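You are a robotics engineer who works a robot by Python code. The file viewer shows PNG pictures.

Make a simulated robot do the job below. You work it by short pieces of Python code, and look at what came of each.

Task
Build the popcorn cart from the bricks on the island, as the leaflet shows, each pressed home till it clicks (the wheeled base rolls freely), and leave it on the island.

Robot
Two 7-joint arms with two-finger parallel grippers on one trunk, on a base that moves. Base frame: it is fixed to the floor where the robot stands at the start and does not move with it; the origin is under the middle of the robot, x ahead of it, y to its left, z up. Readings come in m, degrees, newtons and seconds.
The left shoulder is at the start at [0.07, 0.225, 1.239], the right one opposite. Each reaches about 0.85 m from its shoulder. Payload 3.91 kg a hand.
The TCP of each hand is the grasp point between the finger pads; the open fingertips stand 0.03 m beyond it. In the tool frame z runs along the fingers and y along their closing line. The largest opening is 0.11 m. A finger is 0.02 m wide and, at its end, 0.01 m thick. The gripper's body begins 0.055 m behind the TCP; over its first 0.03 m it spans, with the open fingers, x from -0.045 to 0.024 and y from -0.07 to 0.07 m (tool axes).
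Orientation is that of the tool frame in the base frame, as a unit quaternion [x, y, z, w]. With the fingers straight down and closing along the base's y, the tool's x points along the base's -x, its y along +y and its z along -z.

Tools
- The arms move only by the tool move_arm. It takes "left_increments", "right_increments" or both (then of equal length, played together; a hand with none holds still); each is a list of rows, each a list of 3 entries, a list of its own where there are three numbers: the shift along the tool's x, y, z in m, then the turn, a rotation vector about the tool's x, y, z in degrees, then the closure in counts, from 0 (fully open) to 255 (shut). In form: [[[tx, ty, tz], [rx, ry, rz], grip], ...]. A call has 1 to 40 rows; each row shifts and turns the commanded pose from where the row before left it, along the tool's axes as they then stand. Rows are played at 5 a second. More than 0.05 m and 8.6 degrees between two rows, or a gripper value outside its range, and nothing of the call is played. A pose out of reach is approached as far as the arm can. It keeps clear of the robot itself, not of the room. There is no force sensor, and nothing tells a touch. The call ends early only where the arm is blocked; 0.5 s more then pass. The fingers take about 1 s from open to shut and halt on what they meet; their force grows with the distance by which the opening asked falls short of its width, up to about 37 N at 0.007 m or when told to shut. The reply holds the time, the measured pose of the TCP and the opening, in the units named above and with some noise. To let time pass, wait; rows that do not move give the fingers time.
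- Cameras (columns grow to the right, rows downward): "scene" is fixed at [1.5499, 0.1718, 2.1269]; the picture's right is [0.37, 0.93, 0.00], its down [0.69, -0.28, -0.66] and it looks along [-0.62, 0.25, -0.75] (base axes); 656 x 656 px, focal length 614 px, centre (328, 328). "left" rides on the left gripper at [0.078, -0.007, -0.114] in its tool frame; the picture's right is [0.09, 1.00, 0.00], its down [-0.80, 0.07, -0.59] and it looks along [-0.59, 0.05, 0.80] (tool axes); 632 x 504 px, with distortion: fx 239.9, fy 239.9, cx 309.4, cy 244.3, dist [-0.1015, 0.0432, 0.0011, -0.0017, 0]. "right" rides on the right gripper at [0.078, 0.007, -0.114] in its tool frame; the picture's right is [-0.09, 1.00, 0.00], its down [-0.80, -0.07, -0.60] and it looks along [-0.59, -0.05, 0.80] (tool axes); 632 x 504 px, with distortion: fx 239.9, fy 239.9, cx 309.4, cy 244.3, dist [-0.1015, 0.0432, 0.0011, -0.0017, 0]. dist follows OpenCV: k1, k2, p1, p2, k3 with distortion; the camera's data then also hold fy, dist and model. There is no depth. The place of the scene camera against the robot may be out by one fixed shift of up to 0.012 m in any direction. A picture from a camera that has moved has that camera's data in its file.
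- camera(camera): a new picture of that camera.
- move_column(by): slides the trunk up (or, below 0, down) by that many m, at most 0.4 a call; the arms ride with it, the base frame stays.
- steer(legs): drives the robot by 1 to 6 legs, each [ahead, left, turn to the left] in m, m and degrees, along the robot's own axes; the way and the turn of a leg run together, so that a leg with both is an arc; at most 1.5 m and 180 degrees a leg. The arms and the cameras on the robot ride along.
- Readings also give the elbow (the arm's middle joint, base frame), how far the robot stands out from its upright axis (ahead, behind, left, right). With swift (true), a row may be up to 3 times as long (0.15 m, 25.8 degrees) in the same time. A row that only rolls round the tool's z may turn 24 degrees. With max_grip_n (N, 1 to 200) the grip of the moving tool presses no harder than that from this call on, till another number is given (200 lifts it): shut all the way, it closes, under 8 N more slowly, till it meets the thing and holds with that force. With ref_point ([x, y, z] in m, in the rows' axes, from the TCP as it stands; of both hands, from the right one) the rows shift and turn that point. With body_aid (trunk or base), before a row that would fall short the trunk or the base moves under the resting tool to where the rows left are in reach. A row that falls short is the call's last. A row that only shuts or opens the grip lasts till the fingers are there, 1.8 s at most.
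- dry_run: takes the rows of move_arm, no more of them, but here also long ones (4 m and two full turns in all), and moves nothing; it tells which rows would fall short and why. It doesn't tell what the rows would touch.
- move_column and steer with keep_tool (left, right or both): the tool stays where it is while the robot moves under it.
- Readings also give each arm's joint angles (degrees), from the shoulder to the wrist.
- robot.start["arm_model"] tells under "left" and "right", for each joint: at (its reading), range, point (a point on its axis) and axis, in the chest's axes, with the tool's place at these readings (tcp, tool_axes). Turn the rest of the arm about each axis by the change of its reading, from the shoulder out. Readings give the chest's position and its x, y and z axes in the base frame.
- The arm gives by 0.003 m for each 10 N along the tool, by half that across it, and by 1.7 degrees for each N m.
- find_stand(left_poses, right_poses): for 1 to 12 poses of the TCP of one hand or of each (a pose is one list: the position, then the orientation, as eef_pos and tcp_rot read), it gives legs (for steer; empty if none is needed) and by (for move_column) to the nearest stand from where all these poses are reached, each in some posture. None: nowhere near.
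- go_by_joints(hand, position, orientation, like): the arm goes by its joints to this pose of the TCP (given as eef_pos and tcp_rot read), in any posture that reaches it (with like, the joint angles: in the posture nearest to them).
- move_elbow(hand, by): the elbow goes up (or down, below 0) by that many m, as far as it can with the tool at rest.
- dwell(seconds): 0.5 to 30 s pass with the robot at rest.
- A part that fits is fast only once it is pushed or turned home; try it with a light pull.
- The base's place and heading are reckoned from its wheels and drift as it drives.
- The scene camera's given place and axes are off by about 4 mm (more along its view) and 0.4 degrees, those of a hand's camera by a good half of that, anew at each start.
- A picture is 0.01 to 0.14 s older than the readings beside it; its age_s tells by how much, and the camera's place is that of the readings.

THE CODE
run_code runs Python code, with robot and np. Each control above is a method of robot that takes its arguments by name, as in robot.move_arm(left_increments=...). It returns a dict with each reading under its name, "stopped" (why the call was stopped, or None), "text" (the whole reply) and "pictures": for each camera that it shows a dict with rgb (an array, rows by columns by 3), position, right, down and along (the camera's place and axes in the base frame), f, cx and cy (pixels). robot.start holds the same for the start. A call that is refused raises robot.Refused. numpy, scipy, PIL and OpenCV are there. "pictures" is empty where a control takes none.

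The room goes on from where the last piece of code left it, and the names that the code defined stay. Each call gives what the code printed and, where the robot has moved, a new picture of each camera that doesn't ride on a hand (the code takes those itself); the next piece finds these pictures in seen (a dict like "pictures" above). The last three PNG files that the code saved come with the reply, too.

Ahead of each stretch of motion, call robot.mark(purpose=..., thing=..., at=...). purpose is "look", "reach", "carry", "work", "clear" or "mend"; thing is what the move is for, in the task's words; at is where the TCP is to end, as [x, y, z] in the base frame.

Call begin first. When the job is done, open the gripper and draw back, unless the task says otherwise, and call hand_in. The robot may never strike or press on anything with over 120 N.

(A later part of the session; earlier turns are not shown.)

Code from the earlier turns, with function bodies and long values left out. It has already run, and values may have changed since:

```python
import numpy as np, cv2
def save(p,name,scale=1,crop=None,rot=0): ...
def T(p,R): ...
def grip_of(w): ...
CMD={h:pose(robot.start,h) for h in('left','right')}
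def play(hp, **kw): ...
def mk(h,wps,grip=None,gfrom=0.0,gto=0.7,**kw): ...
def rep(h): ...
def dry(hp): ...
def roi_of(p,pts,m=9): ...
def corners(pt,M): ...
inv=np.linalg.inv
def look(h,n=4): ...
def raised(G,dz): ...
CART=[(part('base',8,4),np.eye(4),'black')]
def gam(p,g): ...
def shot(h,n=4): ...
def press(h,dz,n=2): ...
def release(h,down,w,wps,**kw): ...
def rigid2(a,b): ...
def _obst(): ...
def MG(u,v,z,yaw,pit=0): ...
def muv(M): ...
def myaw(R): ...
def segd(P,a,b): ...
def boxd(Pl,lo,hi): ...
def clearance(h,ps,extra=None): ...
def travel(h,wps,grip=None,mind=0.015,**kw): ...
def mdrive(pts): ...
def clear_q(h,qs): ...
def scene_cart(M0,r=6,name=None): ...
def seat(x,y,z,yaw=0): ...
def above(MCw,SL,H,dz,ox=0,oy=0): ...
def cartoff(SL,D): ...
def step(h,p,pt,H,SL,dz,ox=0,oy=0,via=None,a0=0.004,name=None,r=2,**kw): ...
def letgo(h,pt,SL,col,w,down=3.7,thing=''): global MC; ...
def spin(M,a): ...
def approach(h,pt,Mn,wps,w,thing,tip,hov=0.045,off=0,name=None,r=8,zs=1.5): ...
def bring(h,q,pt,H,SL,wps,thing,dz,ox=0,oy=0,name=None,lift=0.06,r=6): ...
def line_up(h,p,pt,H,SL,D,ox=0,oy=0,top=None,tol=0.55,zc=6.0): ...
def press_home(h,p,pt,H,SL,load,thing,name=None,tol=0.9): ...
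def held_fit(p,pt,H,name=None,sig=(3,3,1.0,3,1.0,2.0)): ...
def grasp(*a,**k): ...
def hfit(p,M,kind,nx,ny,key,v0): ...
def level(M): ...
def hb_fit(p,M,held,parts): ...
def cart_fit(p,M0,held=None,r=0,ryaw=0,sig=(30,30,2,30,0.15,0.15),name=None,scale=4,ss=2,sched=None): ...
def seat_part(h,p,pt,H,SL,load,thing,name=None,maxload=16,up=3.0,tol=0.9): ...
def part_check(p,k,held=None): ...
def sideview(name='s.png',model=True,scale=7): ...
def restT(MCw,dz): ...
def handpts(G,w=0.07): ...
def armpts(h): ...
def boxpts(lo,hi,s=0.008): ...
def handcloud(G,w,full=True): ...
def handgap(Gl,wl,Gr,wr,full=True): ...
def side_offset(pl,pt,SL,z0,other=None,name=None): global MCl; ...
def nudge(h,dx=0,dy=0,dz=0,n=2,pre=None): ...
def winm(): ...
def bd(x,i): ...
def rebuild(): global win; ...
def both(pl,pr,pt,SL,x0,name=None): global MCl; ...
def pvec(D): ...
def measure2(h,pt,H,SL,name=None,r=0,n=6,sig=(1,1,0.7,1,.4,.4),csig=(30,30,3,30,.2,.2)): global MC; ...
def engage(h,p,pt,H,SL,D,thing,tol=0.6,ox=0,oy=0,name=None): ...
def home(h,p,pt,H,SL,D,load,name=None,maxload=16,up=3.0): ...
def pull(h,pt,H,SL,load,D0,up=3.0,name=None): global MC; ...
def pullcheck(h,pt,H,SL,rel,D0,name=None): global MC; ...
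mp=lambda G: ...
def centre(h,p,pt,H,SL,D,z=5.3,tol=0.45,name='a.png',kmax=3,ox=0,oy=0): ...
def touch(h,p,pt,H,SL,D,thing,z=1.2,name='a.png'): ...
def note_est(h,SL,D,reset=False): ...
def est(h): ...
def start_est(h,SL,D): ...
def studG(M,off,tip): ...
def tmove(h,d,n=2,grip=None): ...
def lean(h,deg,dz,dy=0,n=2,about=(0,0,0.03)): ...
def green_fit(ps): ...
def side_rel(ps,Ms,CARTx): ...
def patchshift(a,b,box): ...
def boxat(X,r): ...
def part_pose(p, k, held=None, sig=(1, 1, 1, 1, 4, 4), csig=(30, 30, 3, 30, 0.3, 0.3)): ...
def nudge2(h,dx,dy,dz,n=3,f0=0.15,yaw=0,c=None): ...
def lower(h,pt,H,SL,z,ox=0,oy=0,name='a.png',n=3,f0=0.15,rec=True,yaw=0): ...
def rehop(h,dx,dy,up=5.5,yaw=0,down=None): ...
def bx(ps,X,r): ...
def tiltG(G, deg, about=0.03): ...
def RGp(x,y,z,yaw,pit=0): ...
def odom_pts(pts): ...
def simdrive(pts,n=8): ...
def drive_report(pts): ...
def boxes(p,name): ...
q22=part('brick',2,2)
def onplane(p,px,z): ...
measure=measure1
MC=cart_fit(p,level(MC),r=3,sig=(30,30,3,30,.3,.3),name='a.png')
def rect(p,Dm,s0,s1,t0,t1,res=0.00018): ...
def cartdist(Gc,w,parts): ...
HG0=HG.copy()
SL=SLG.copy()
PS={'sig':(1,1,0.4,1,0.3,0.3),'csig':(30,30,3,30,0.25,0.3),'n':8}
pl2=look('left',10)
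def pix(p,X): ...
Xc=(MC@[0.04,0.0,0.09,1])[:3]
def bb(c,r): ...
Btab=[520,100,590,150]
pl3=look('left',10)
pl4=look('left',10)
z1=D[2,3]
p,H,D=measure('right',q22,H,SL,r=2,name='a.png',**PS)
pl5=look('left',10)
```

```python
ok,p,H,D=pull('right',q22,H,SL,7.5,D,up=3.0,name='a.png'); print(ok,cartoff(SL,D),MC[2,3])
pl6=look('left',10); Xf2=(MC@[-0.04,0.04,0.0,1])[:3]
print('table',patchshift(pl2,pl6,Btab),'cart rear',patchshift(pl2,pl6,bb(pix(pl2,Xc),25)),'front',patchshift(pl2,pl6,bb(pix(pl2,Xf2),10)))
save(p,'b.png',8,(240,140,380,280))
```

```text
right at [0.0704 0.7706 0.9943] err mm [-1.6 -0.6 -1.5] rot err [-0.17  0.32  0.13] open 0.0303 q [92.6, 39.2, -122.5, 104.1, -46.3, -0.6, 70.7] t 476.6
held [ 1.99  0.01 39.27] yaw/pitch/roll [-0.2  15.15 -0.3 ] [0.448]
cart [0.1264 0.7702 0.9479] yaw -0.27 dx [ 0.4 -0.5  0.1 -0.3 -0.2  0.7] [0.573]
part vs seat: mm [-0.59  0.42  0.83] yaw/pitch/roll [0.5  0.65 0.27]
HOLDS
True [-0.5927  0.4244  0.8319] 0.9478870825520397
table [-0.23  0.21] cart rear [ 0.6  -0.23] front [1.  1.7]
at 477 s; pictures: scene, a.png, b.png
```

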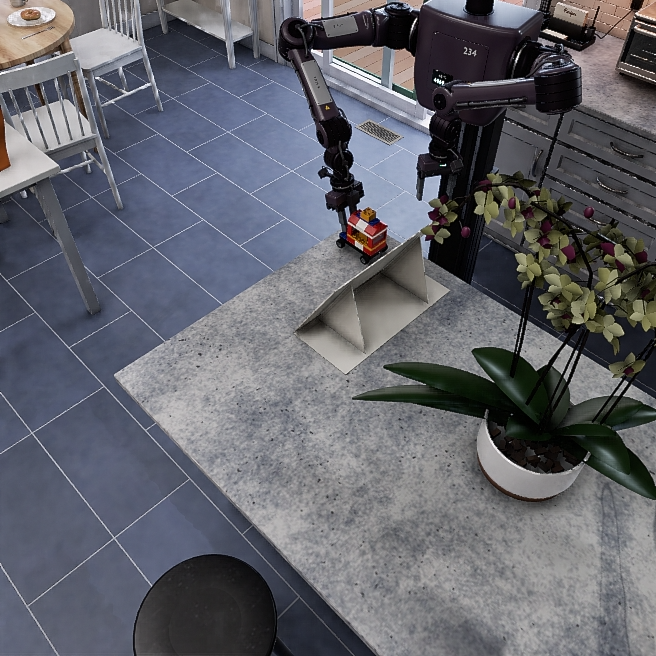

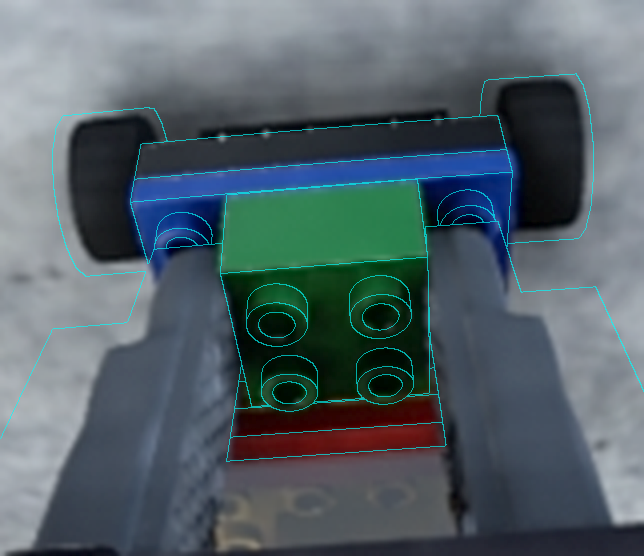

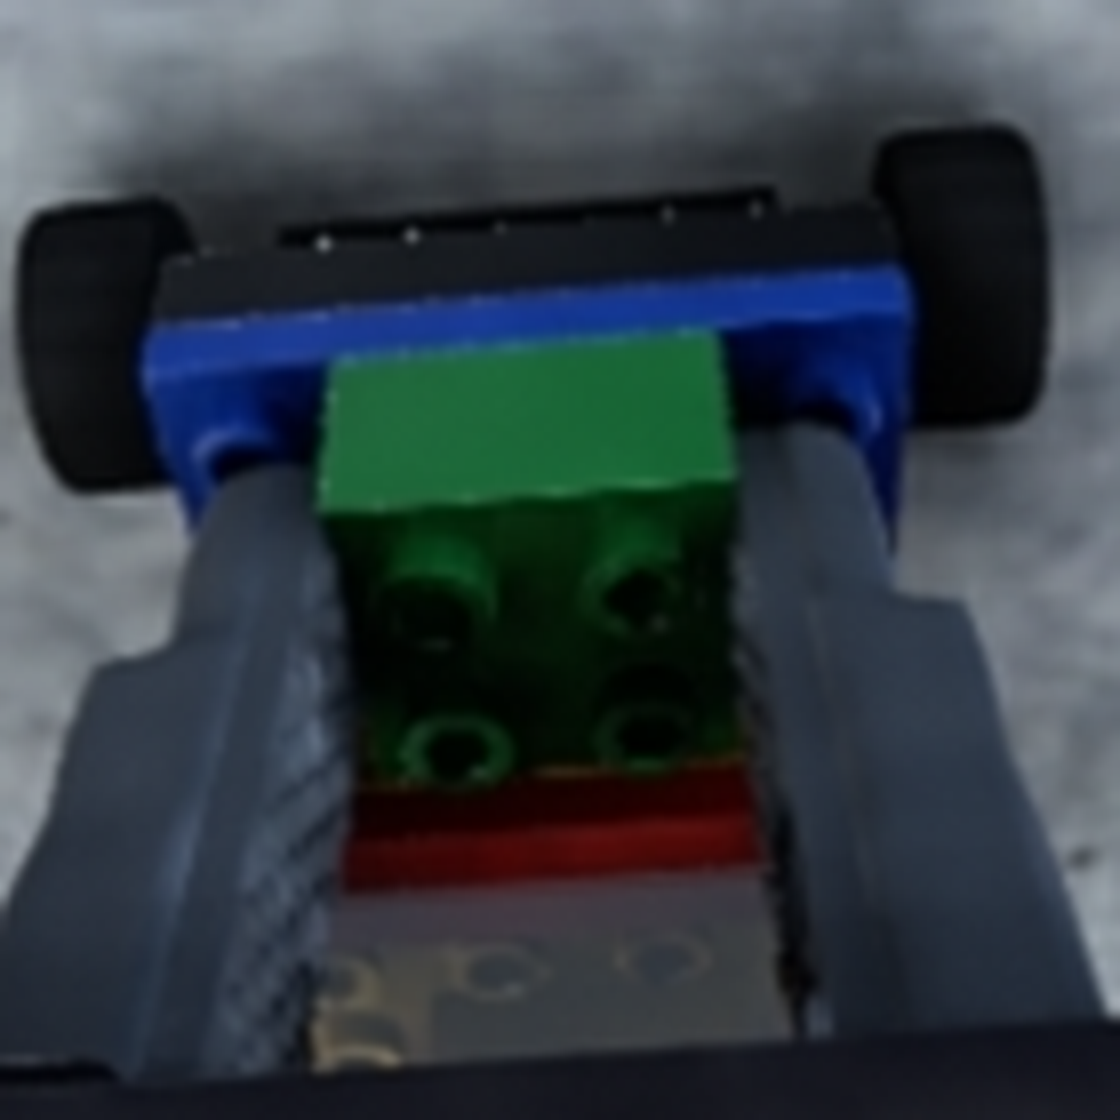

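```python
CART.append((q22,SL.copy(),'green')); allp=[c for c in CART if c[0]['kind']!='base']
P=CMD['right'].copy(); P1=raised(P,-0.0025)
back=P1@T([0,0,-0.05],np.eye(3)); Gend=T(P1[:3,3]+MC[:3,:3]@np.array([-0.085,0,0.095]),P1[:3,:3])
robot.mark(purpose='clear',thing='green brick',at=Gend[:3,3].tolist())
release('right',0.0025,0.056,None)
hr=mk('right',[CMD['right']@T([0.004,0,-0.04],np.eye(3)),Gend],grip=grip_of(0.09),gfrom=0.4,gto=0.95,blend=0.02)
cd=[cartdist(inv(MC)@g,0.056,allp)[0][:2] for g in hr[0]]; print(cd); t=dry({'right':hr}); print(t); assert 'every row' in t and min(c[0] for c in cd)>4
play({'right':hr}); rep('right')
p=look('right',12); pl=look('left',12); save(p,'a.png',5,(190,60,440,290),180)
r=roi_of(pl,np.concatenate([corners(a,MC@m) for a,m,_ in CART]),14); save(pl,'b.png',7,tuple(r),90)
s_=shot('scene',6) if True else None
save(s_,'c.png',9,(320,195,410,275))
```

```text
[(np.float64(8.3), 'orange'), (np.float64(17.1), 'red'), (np.float64(38.4), 'red'), (np.float64(63.9), 'red'), (np.float64(81.9), 'red'), (np.float64(91.5), 'red')]
every row is in reach
right at [-0.0138  0.7722  1.0879] err mm [-2.3  0.1 -1.4] rot err [-0.05 -0.25  0.14] open 0.0906 q [108.6, 58.6, -122.7, 116.3, -57.9, 7.6, 64.7] t 479.5
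at 479 s; pictures: scene, a.png, b.png, c.png
```

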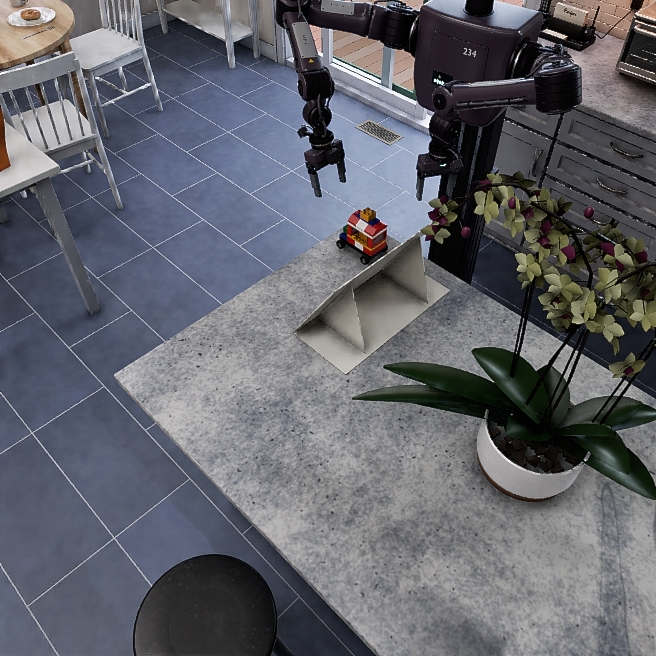

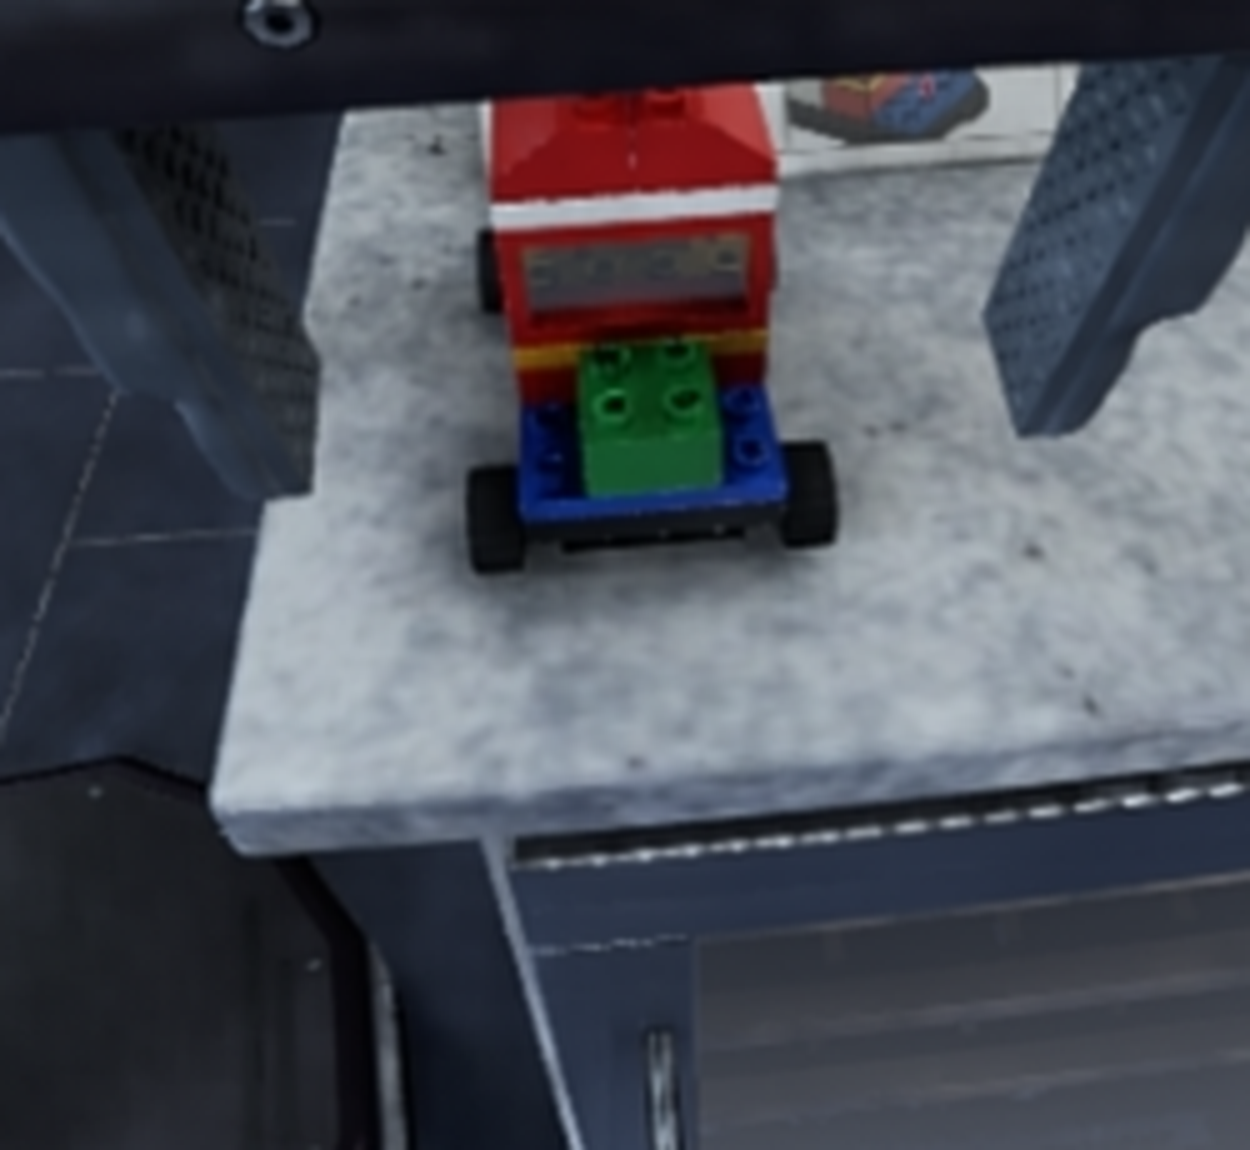

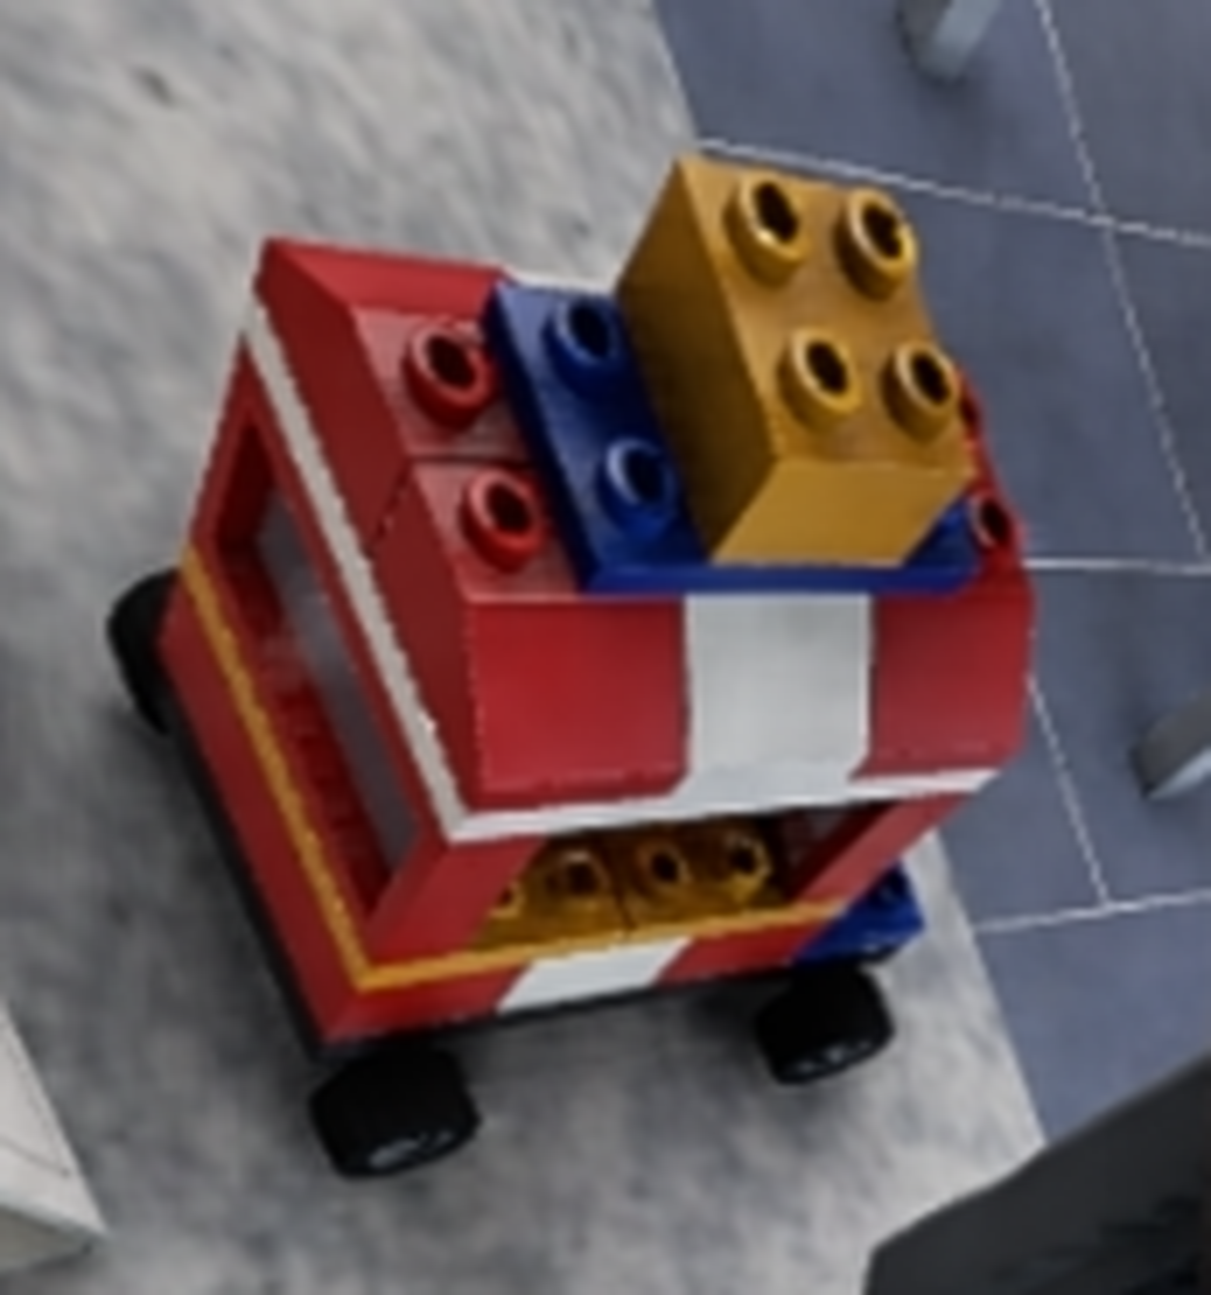

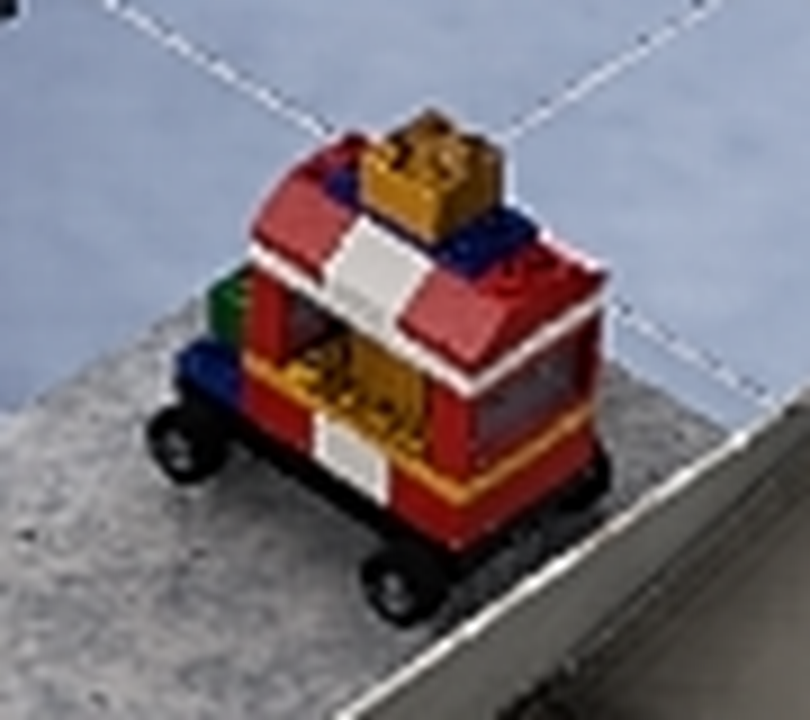

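```python
from PIL import Image
import numpy as np
ims=[]
for c in ["scene","left","right"]:
    r=robot.camera(camera=c)
    p=r["pictures"][c]
    im=Image.fromarray(np.asarray(p["rgb"]).astype(np.uint8))
    im=im.resize((im.width*2,im.height*2),Image.LANCZOS)
    im.save(f"final_{c}.png")
print(r["text"][:1500])
```

```text
taken
at 479 s; pictures: final_scene.png, final_left.png, final_right.png
```

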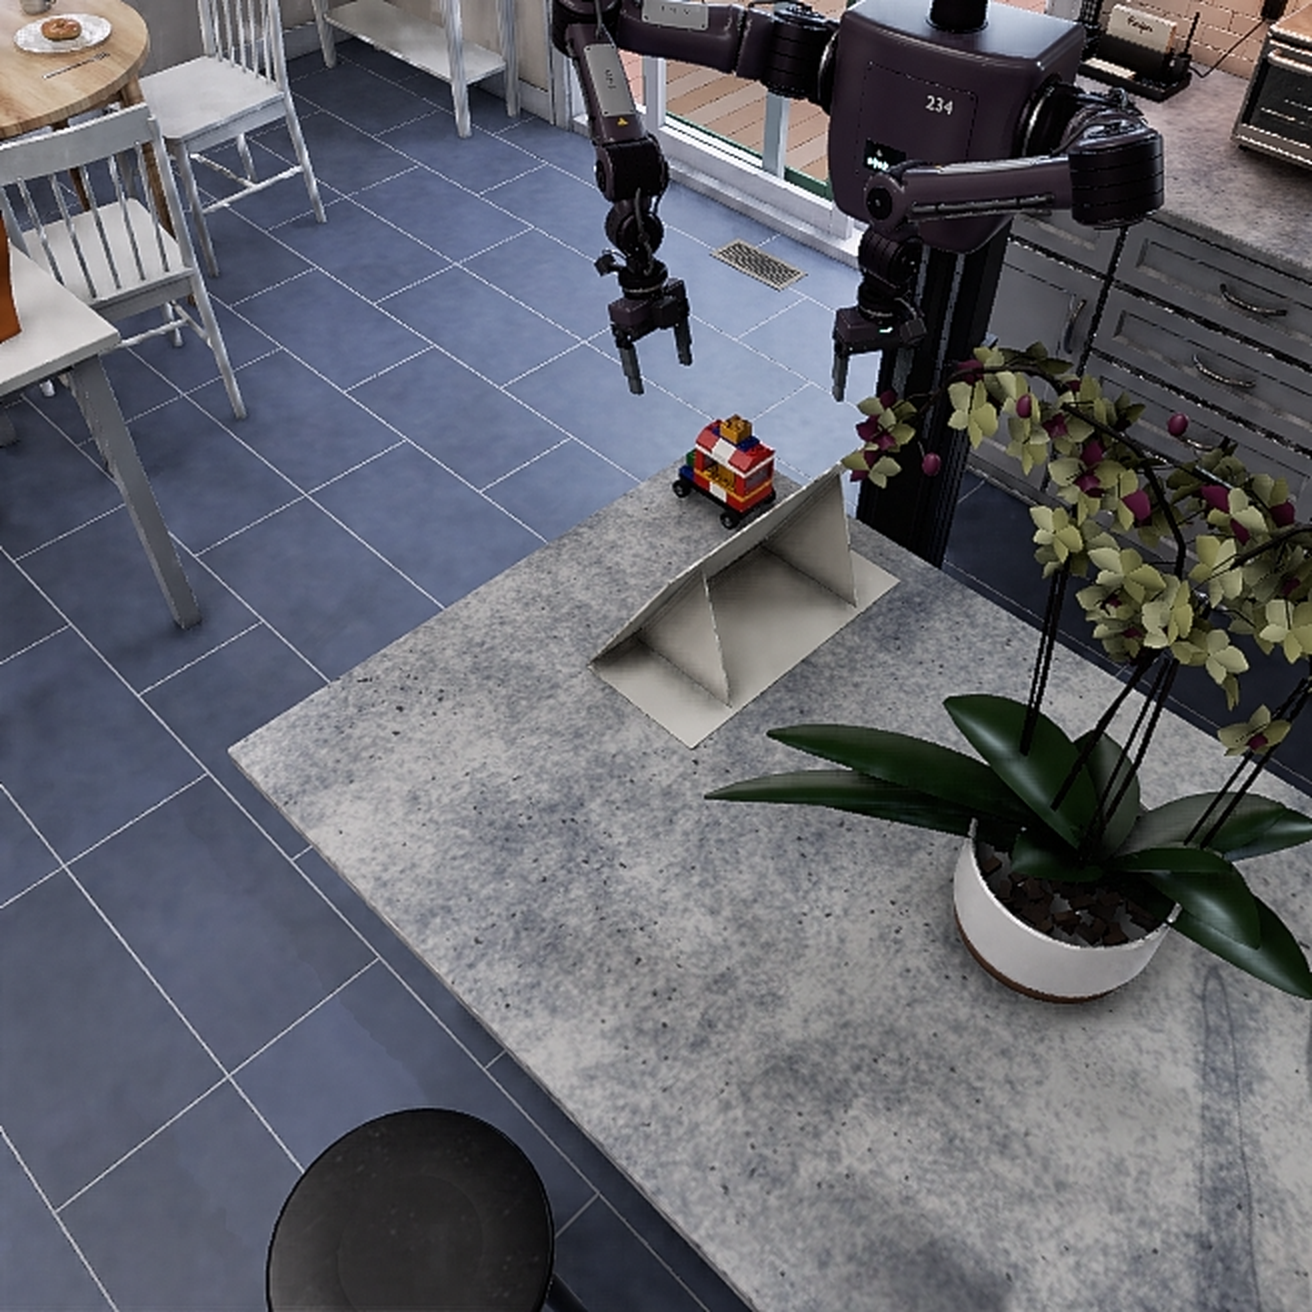

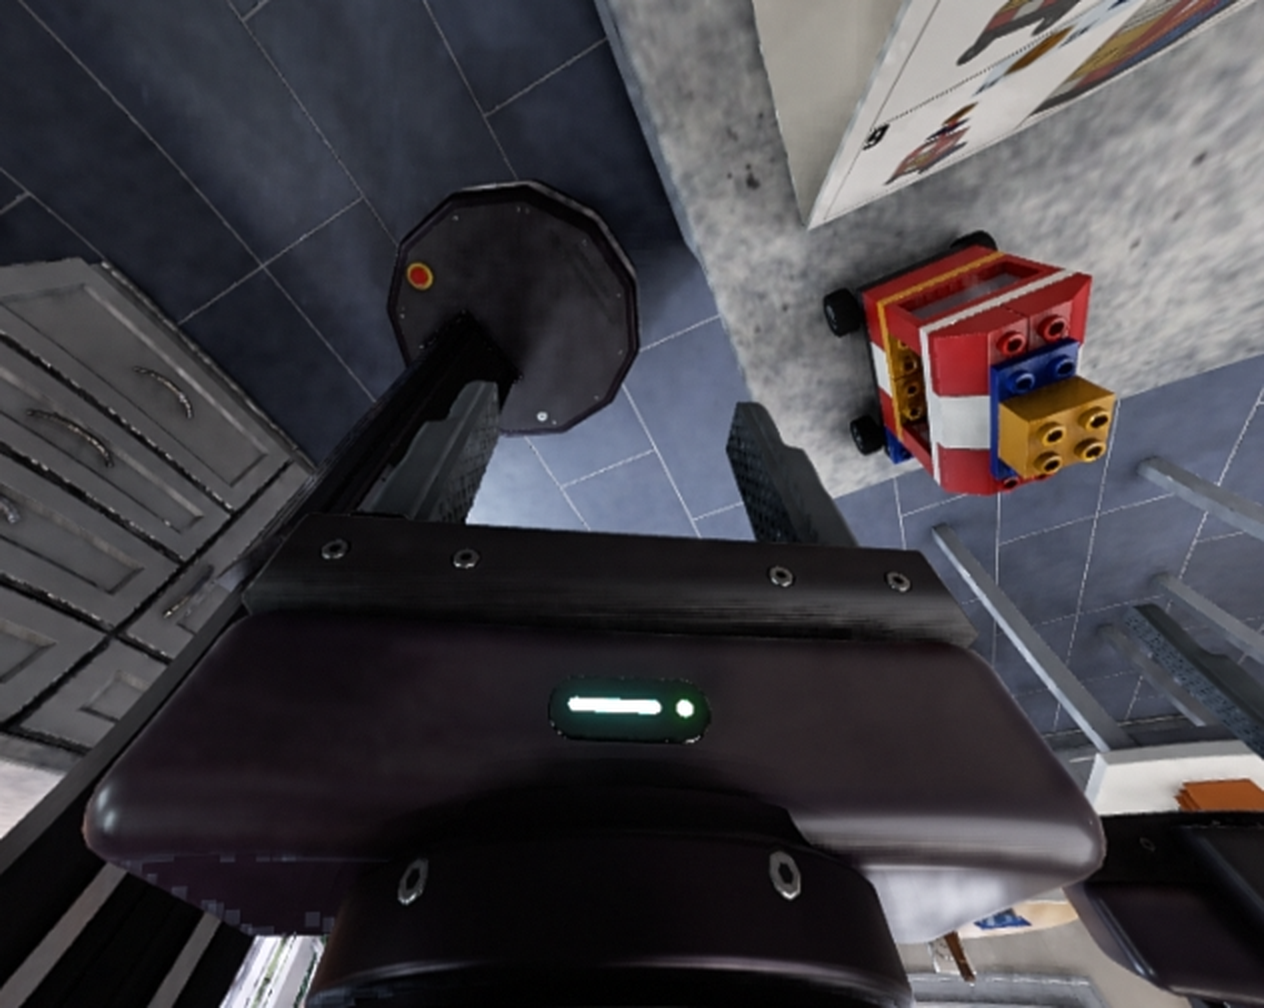

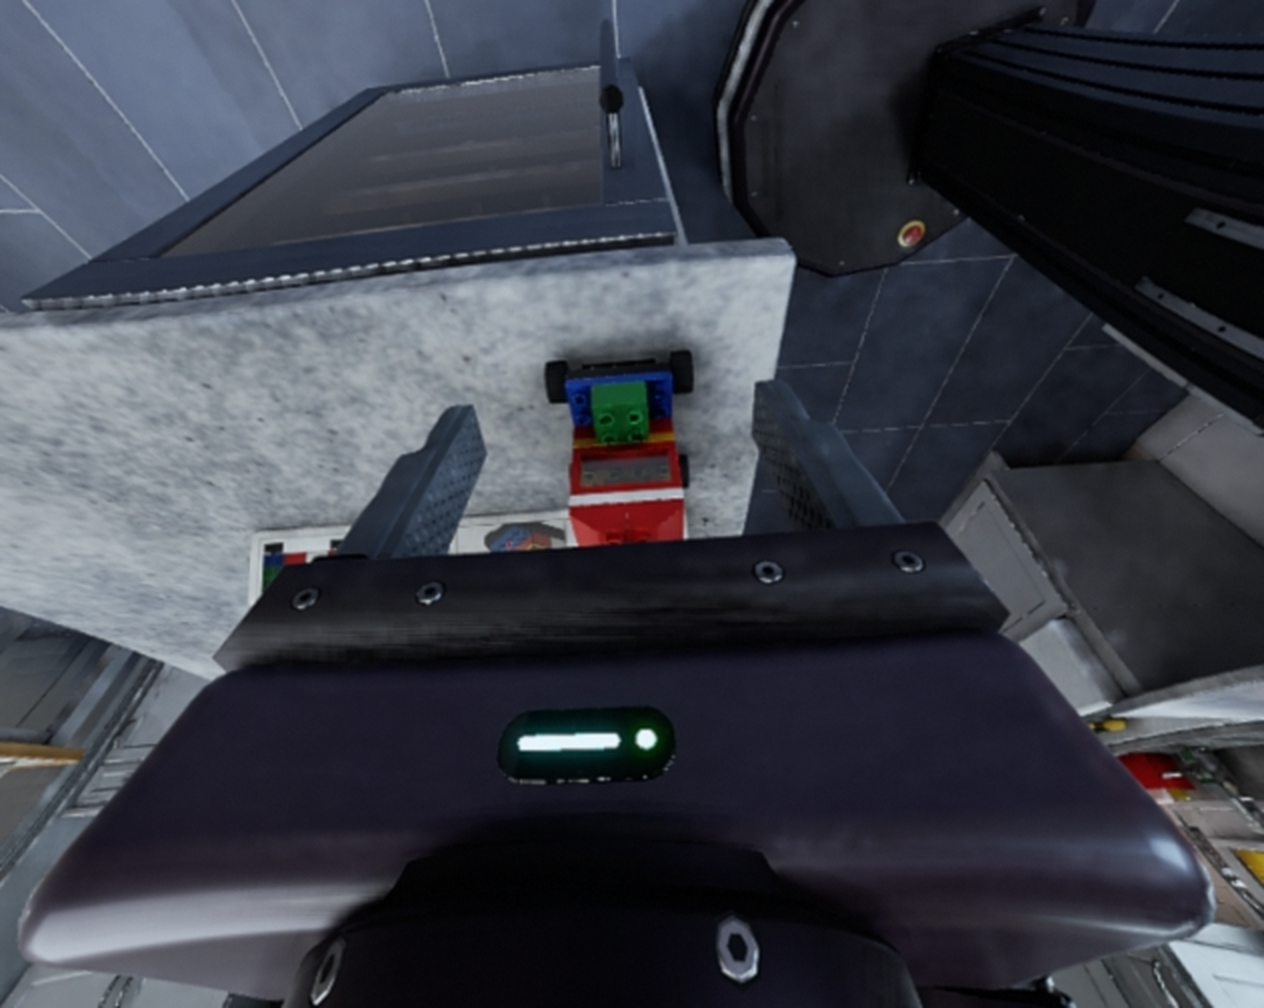

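Request:
hand_in()

```text
Handed in.
```

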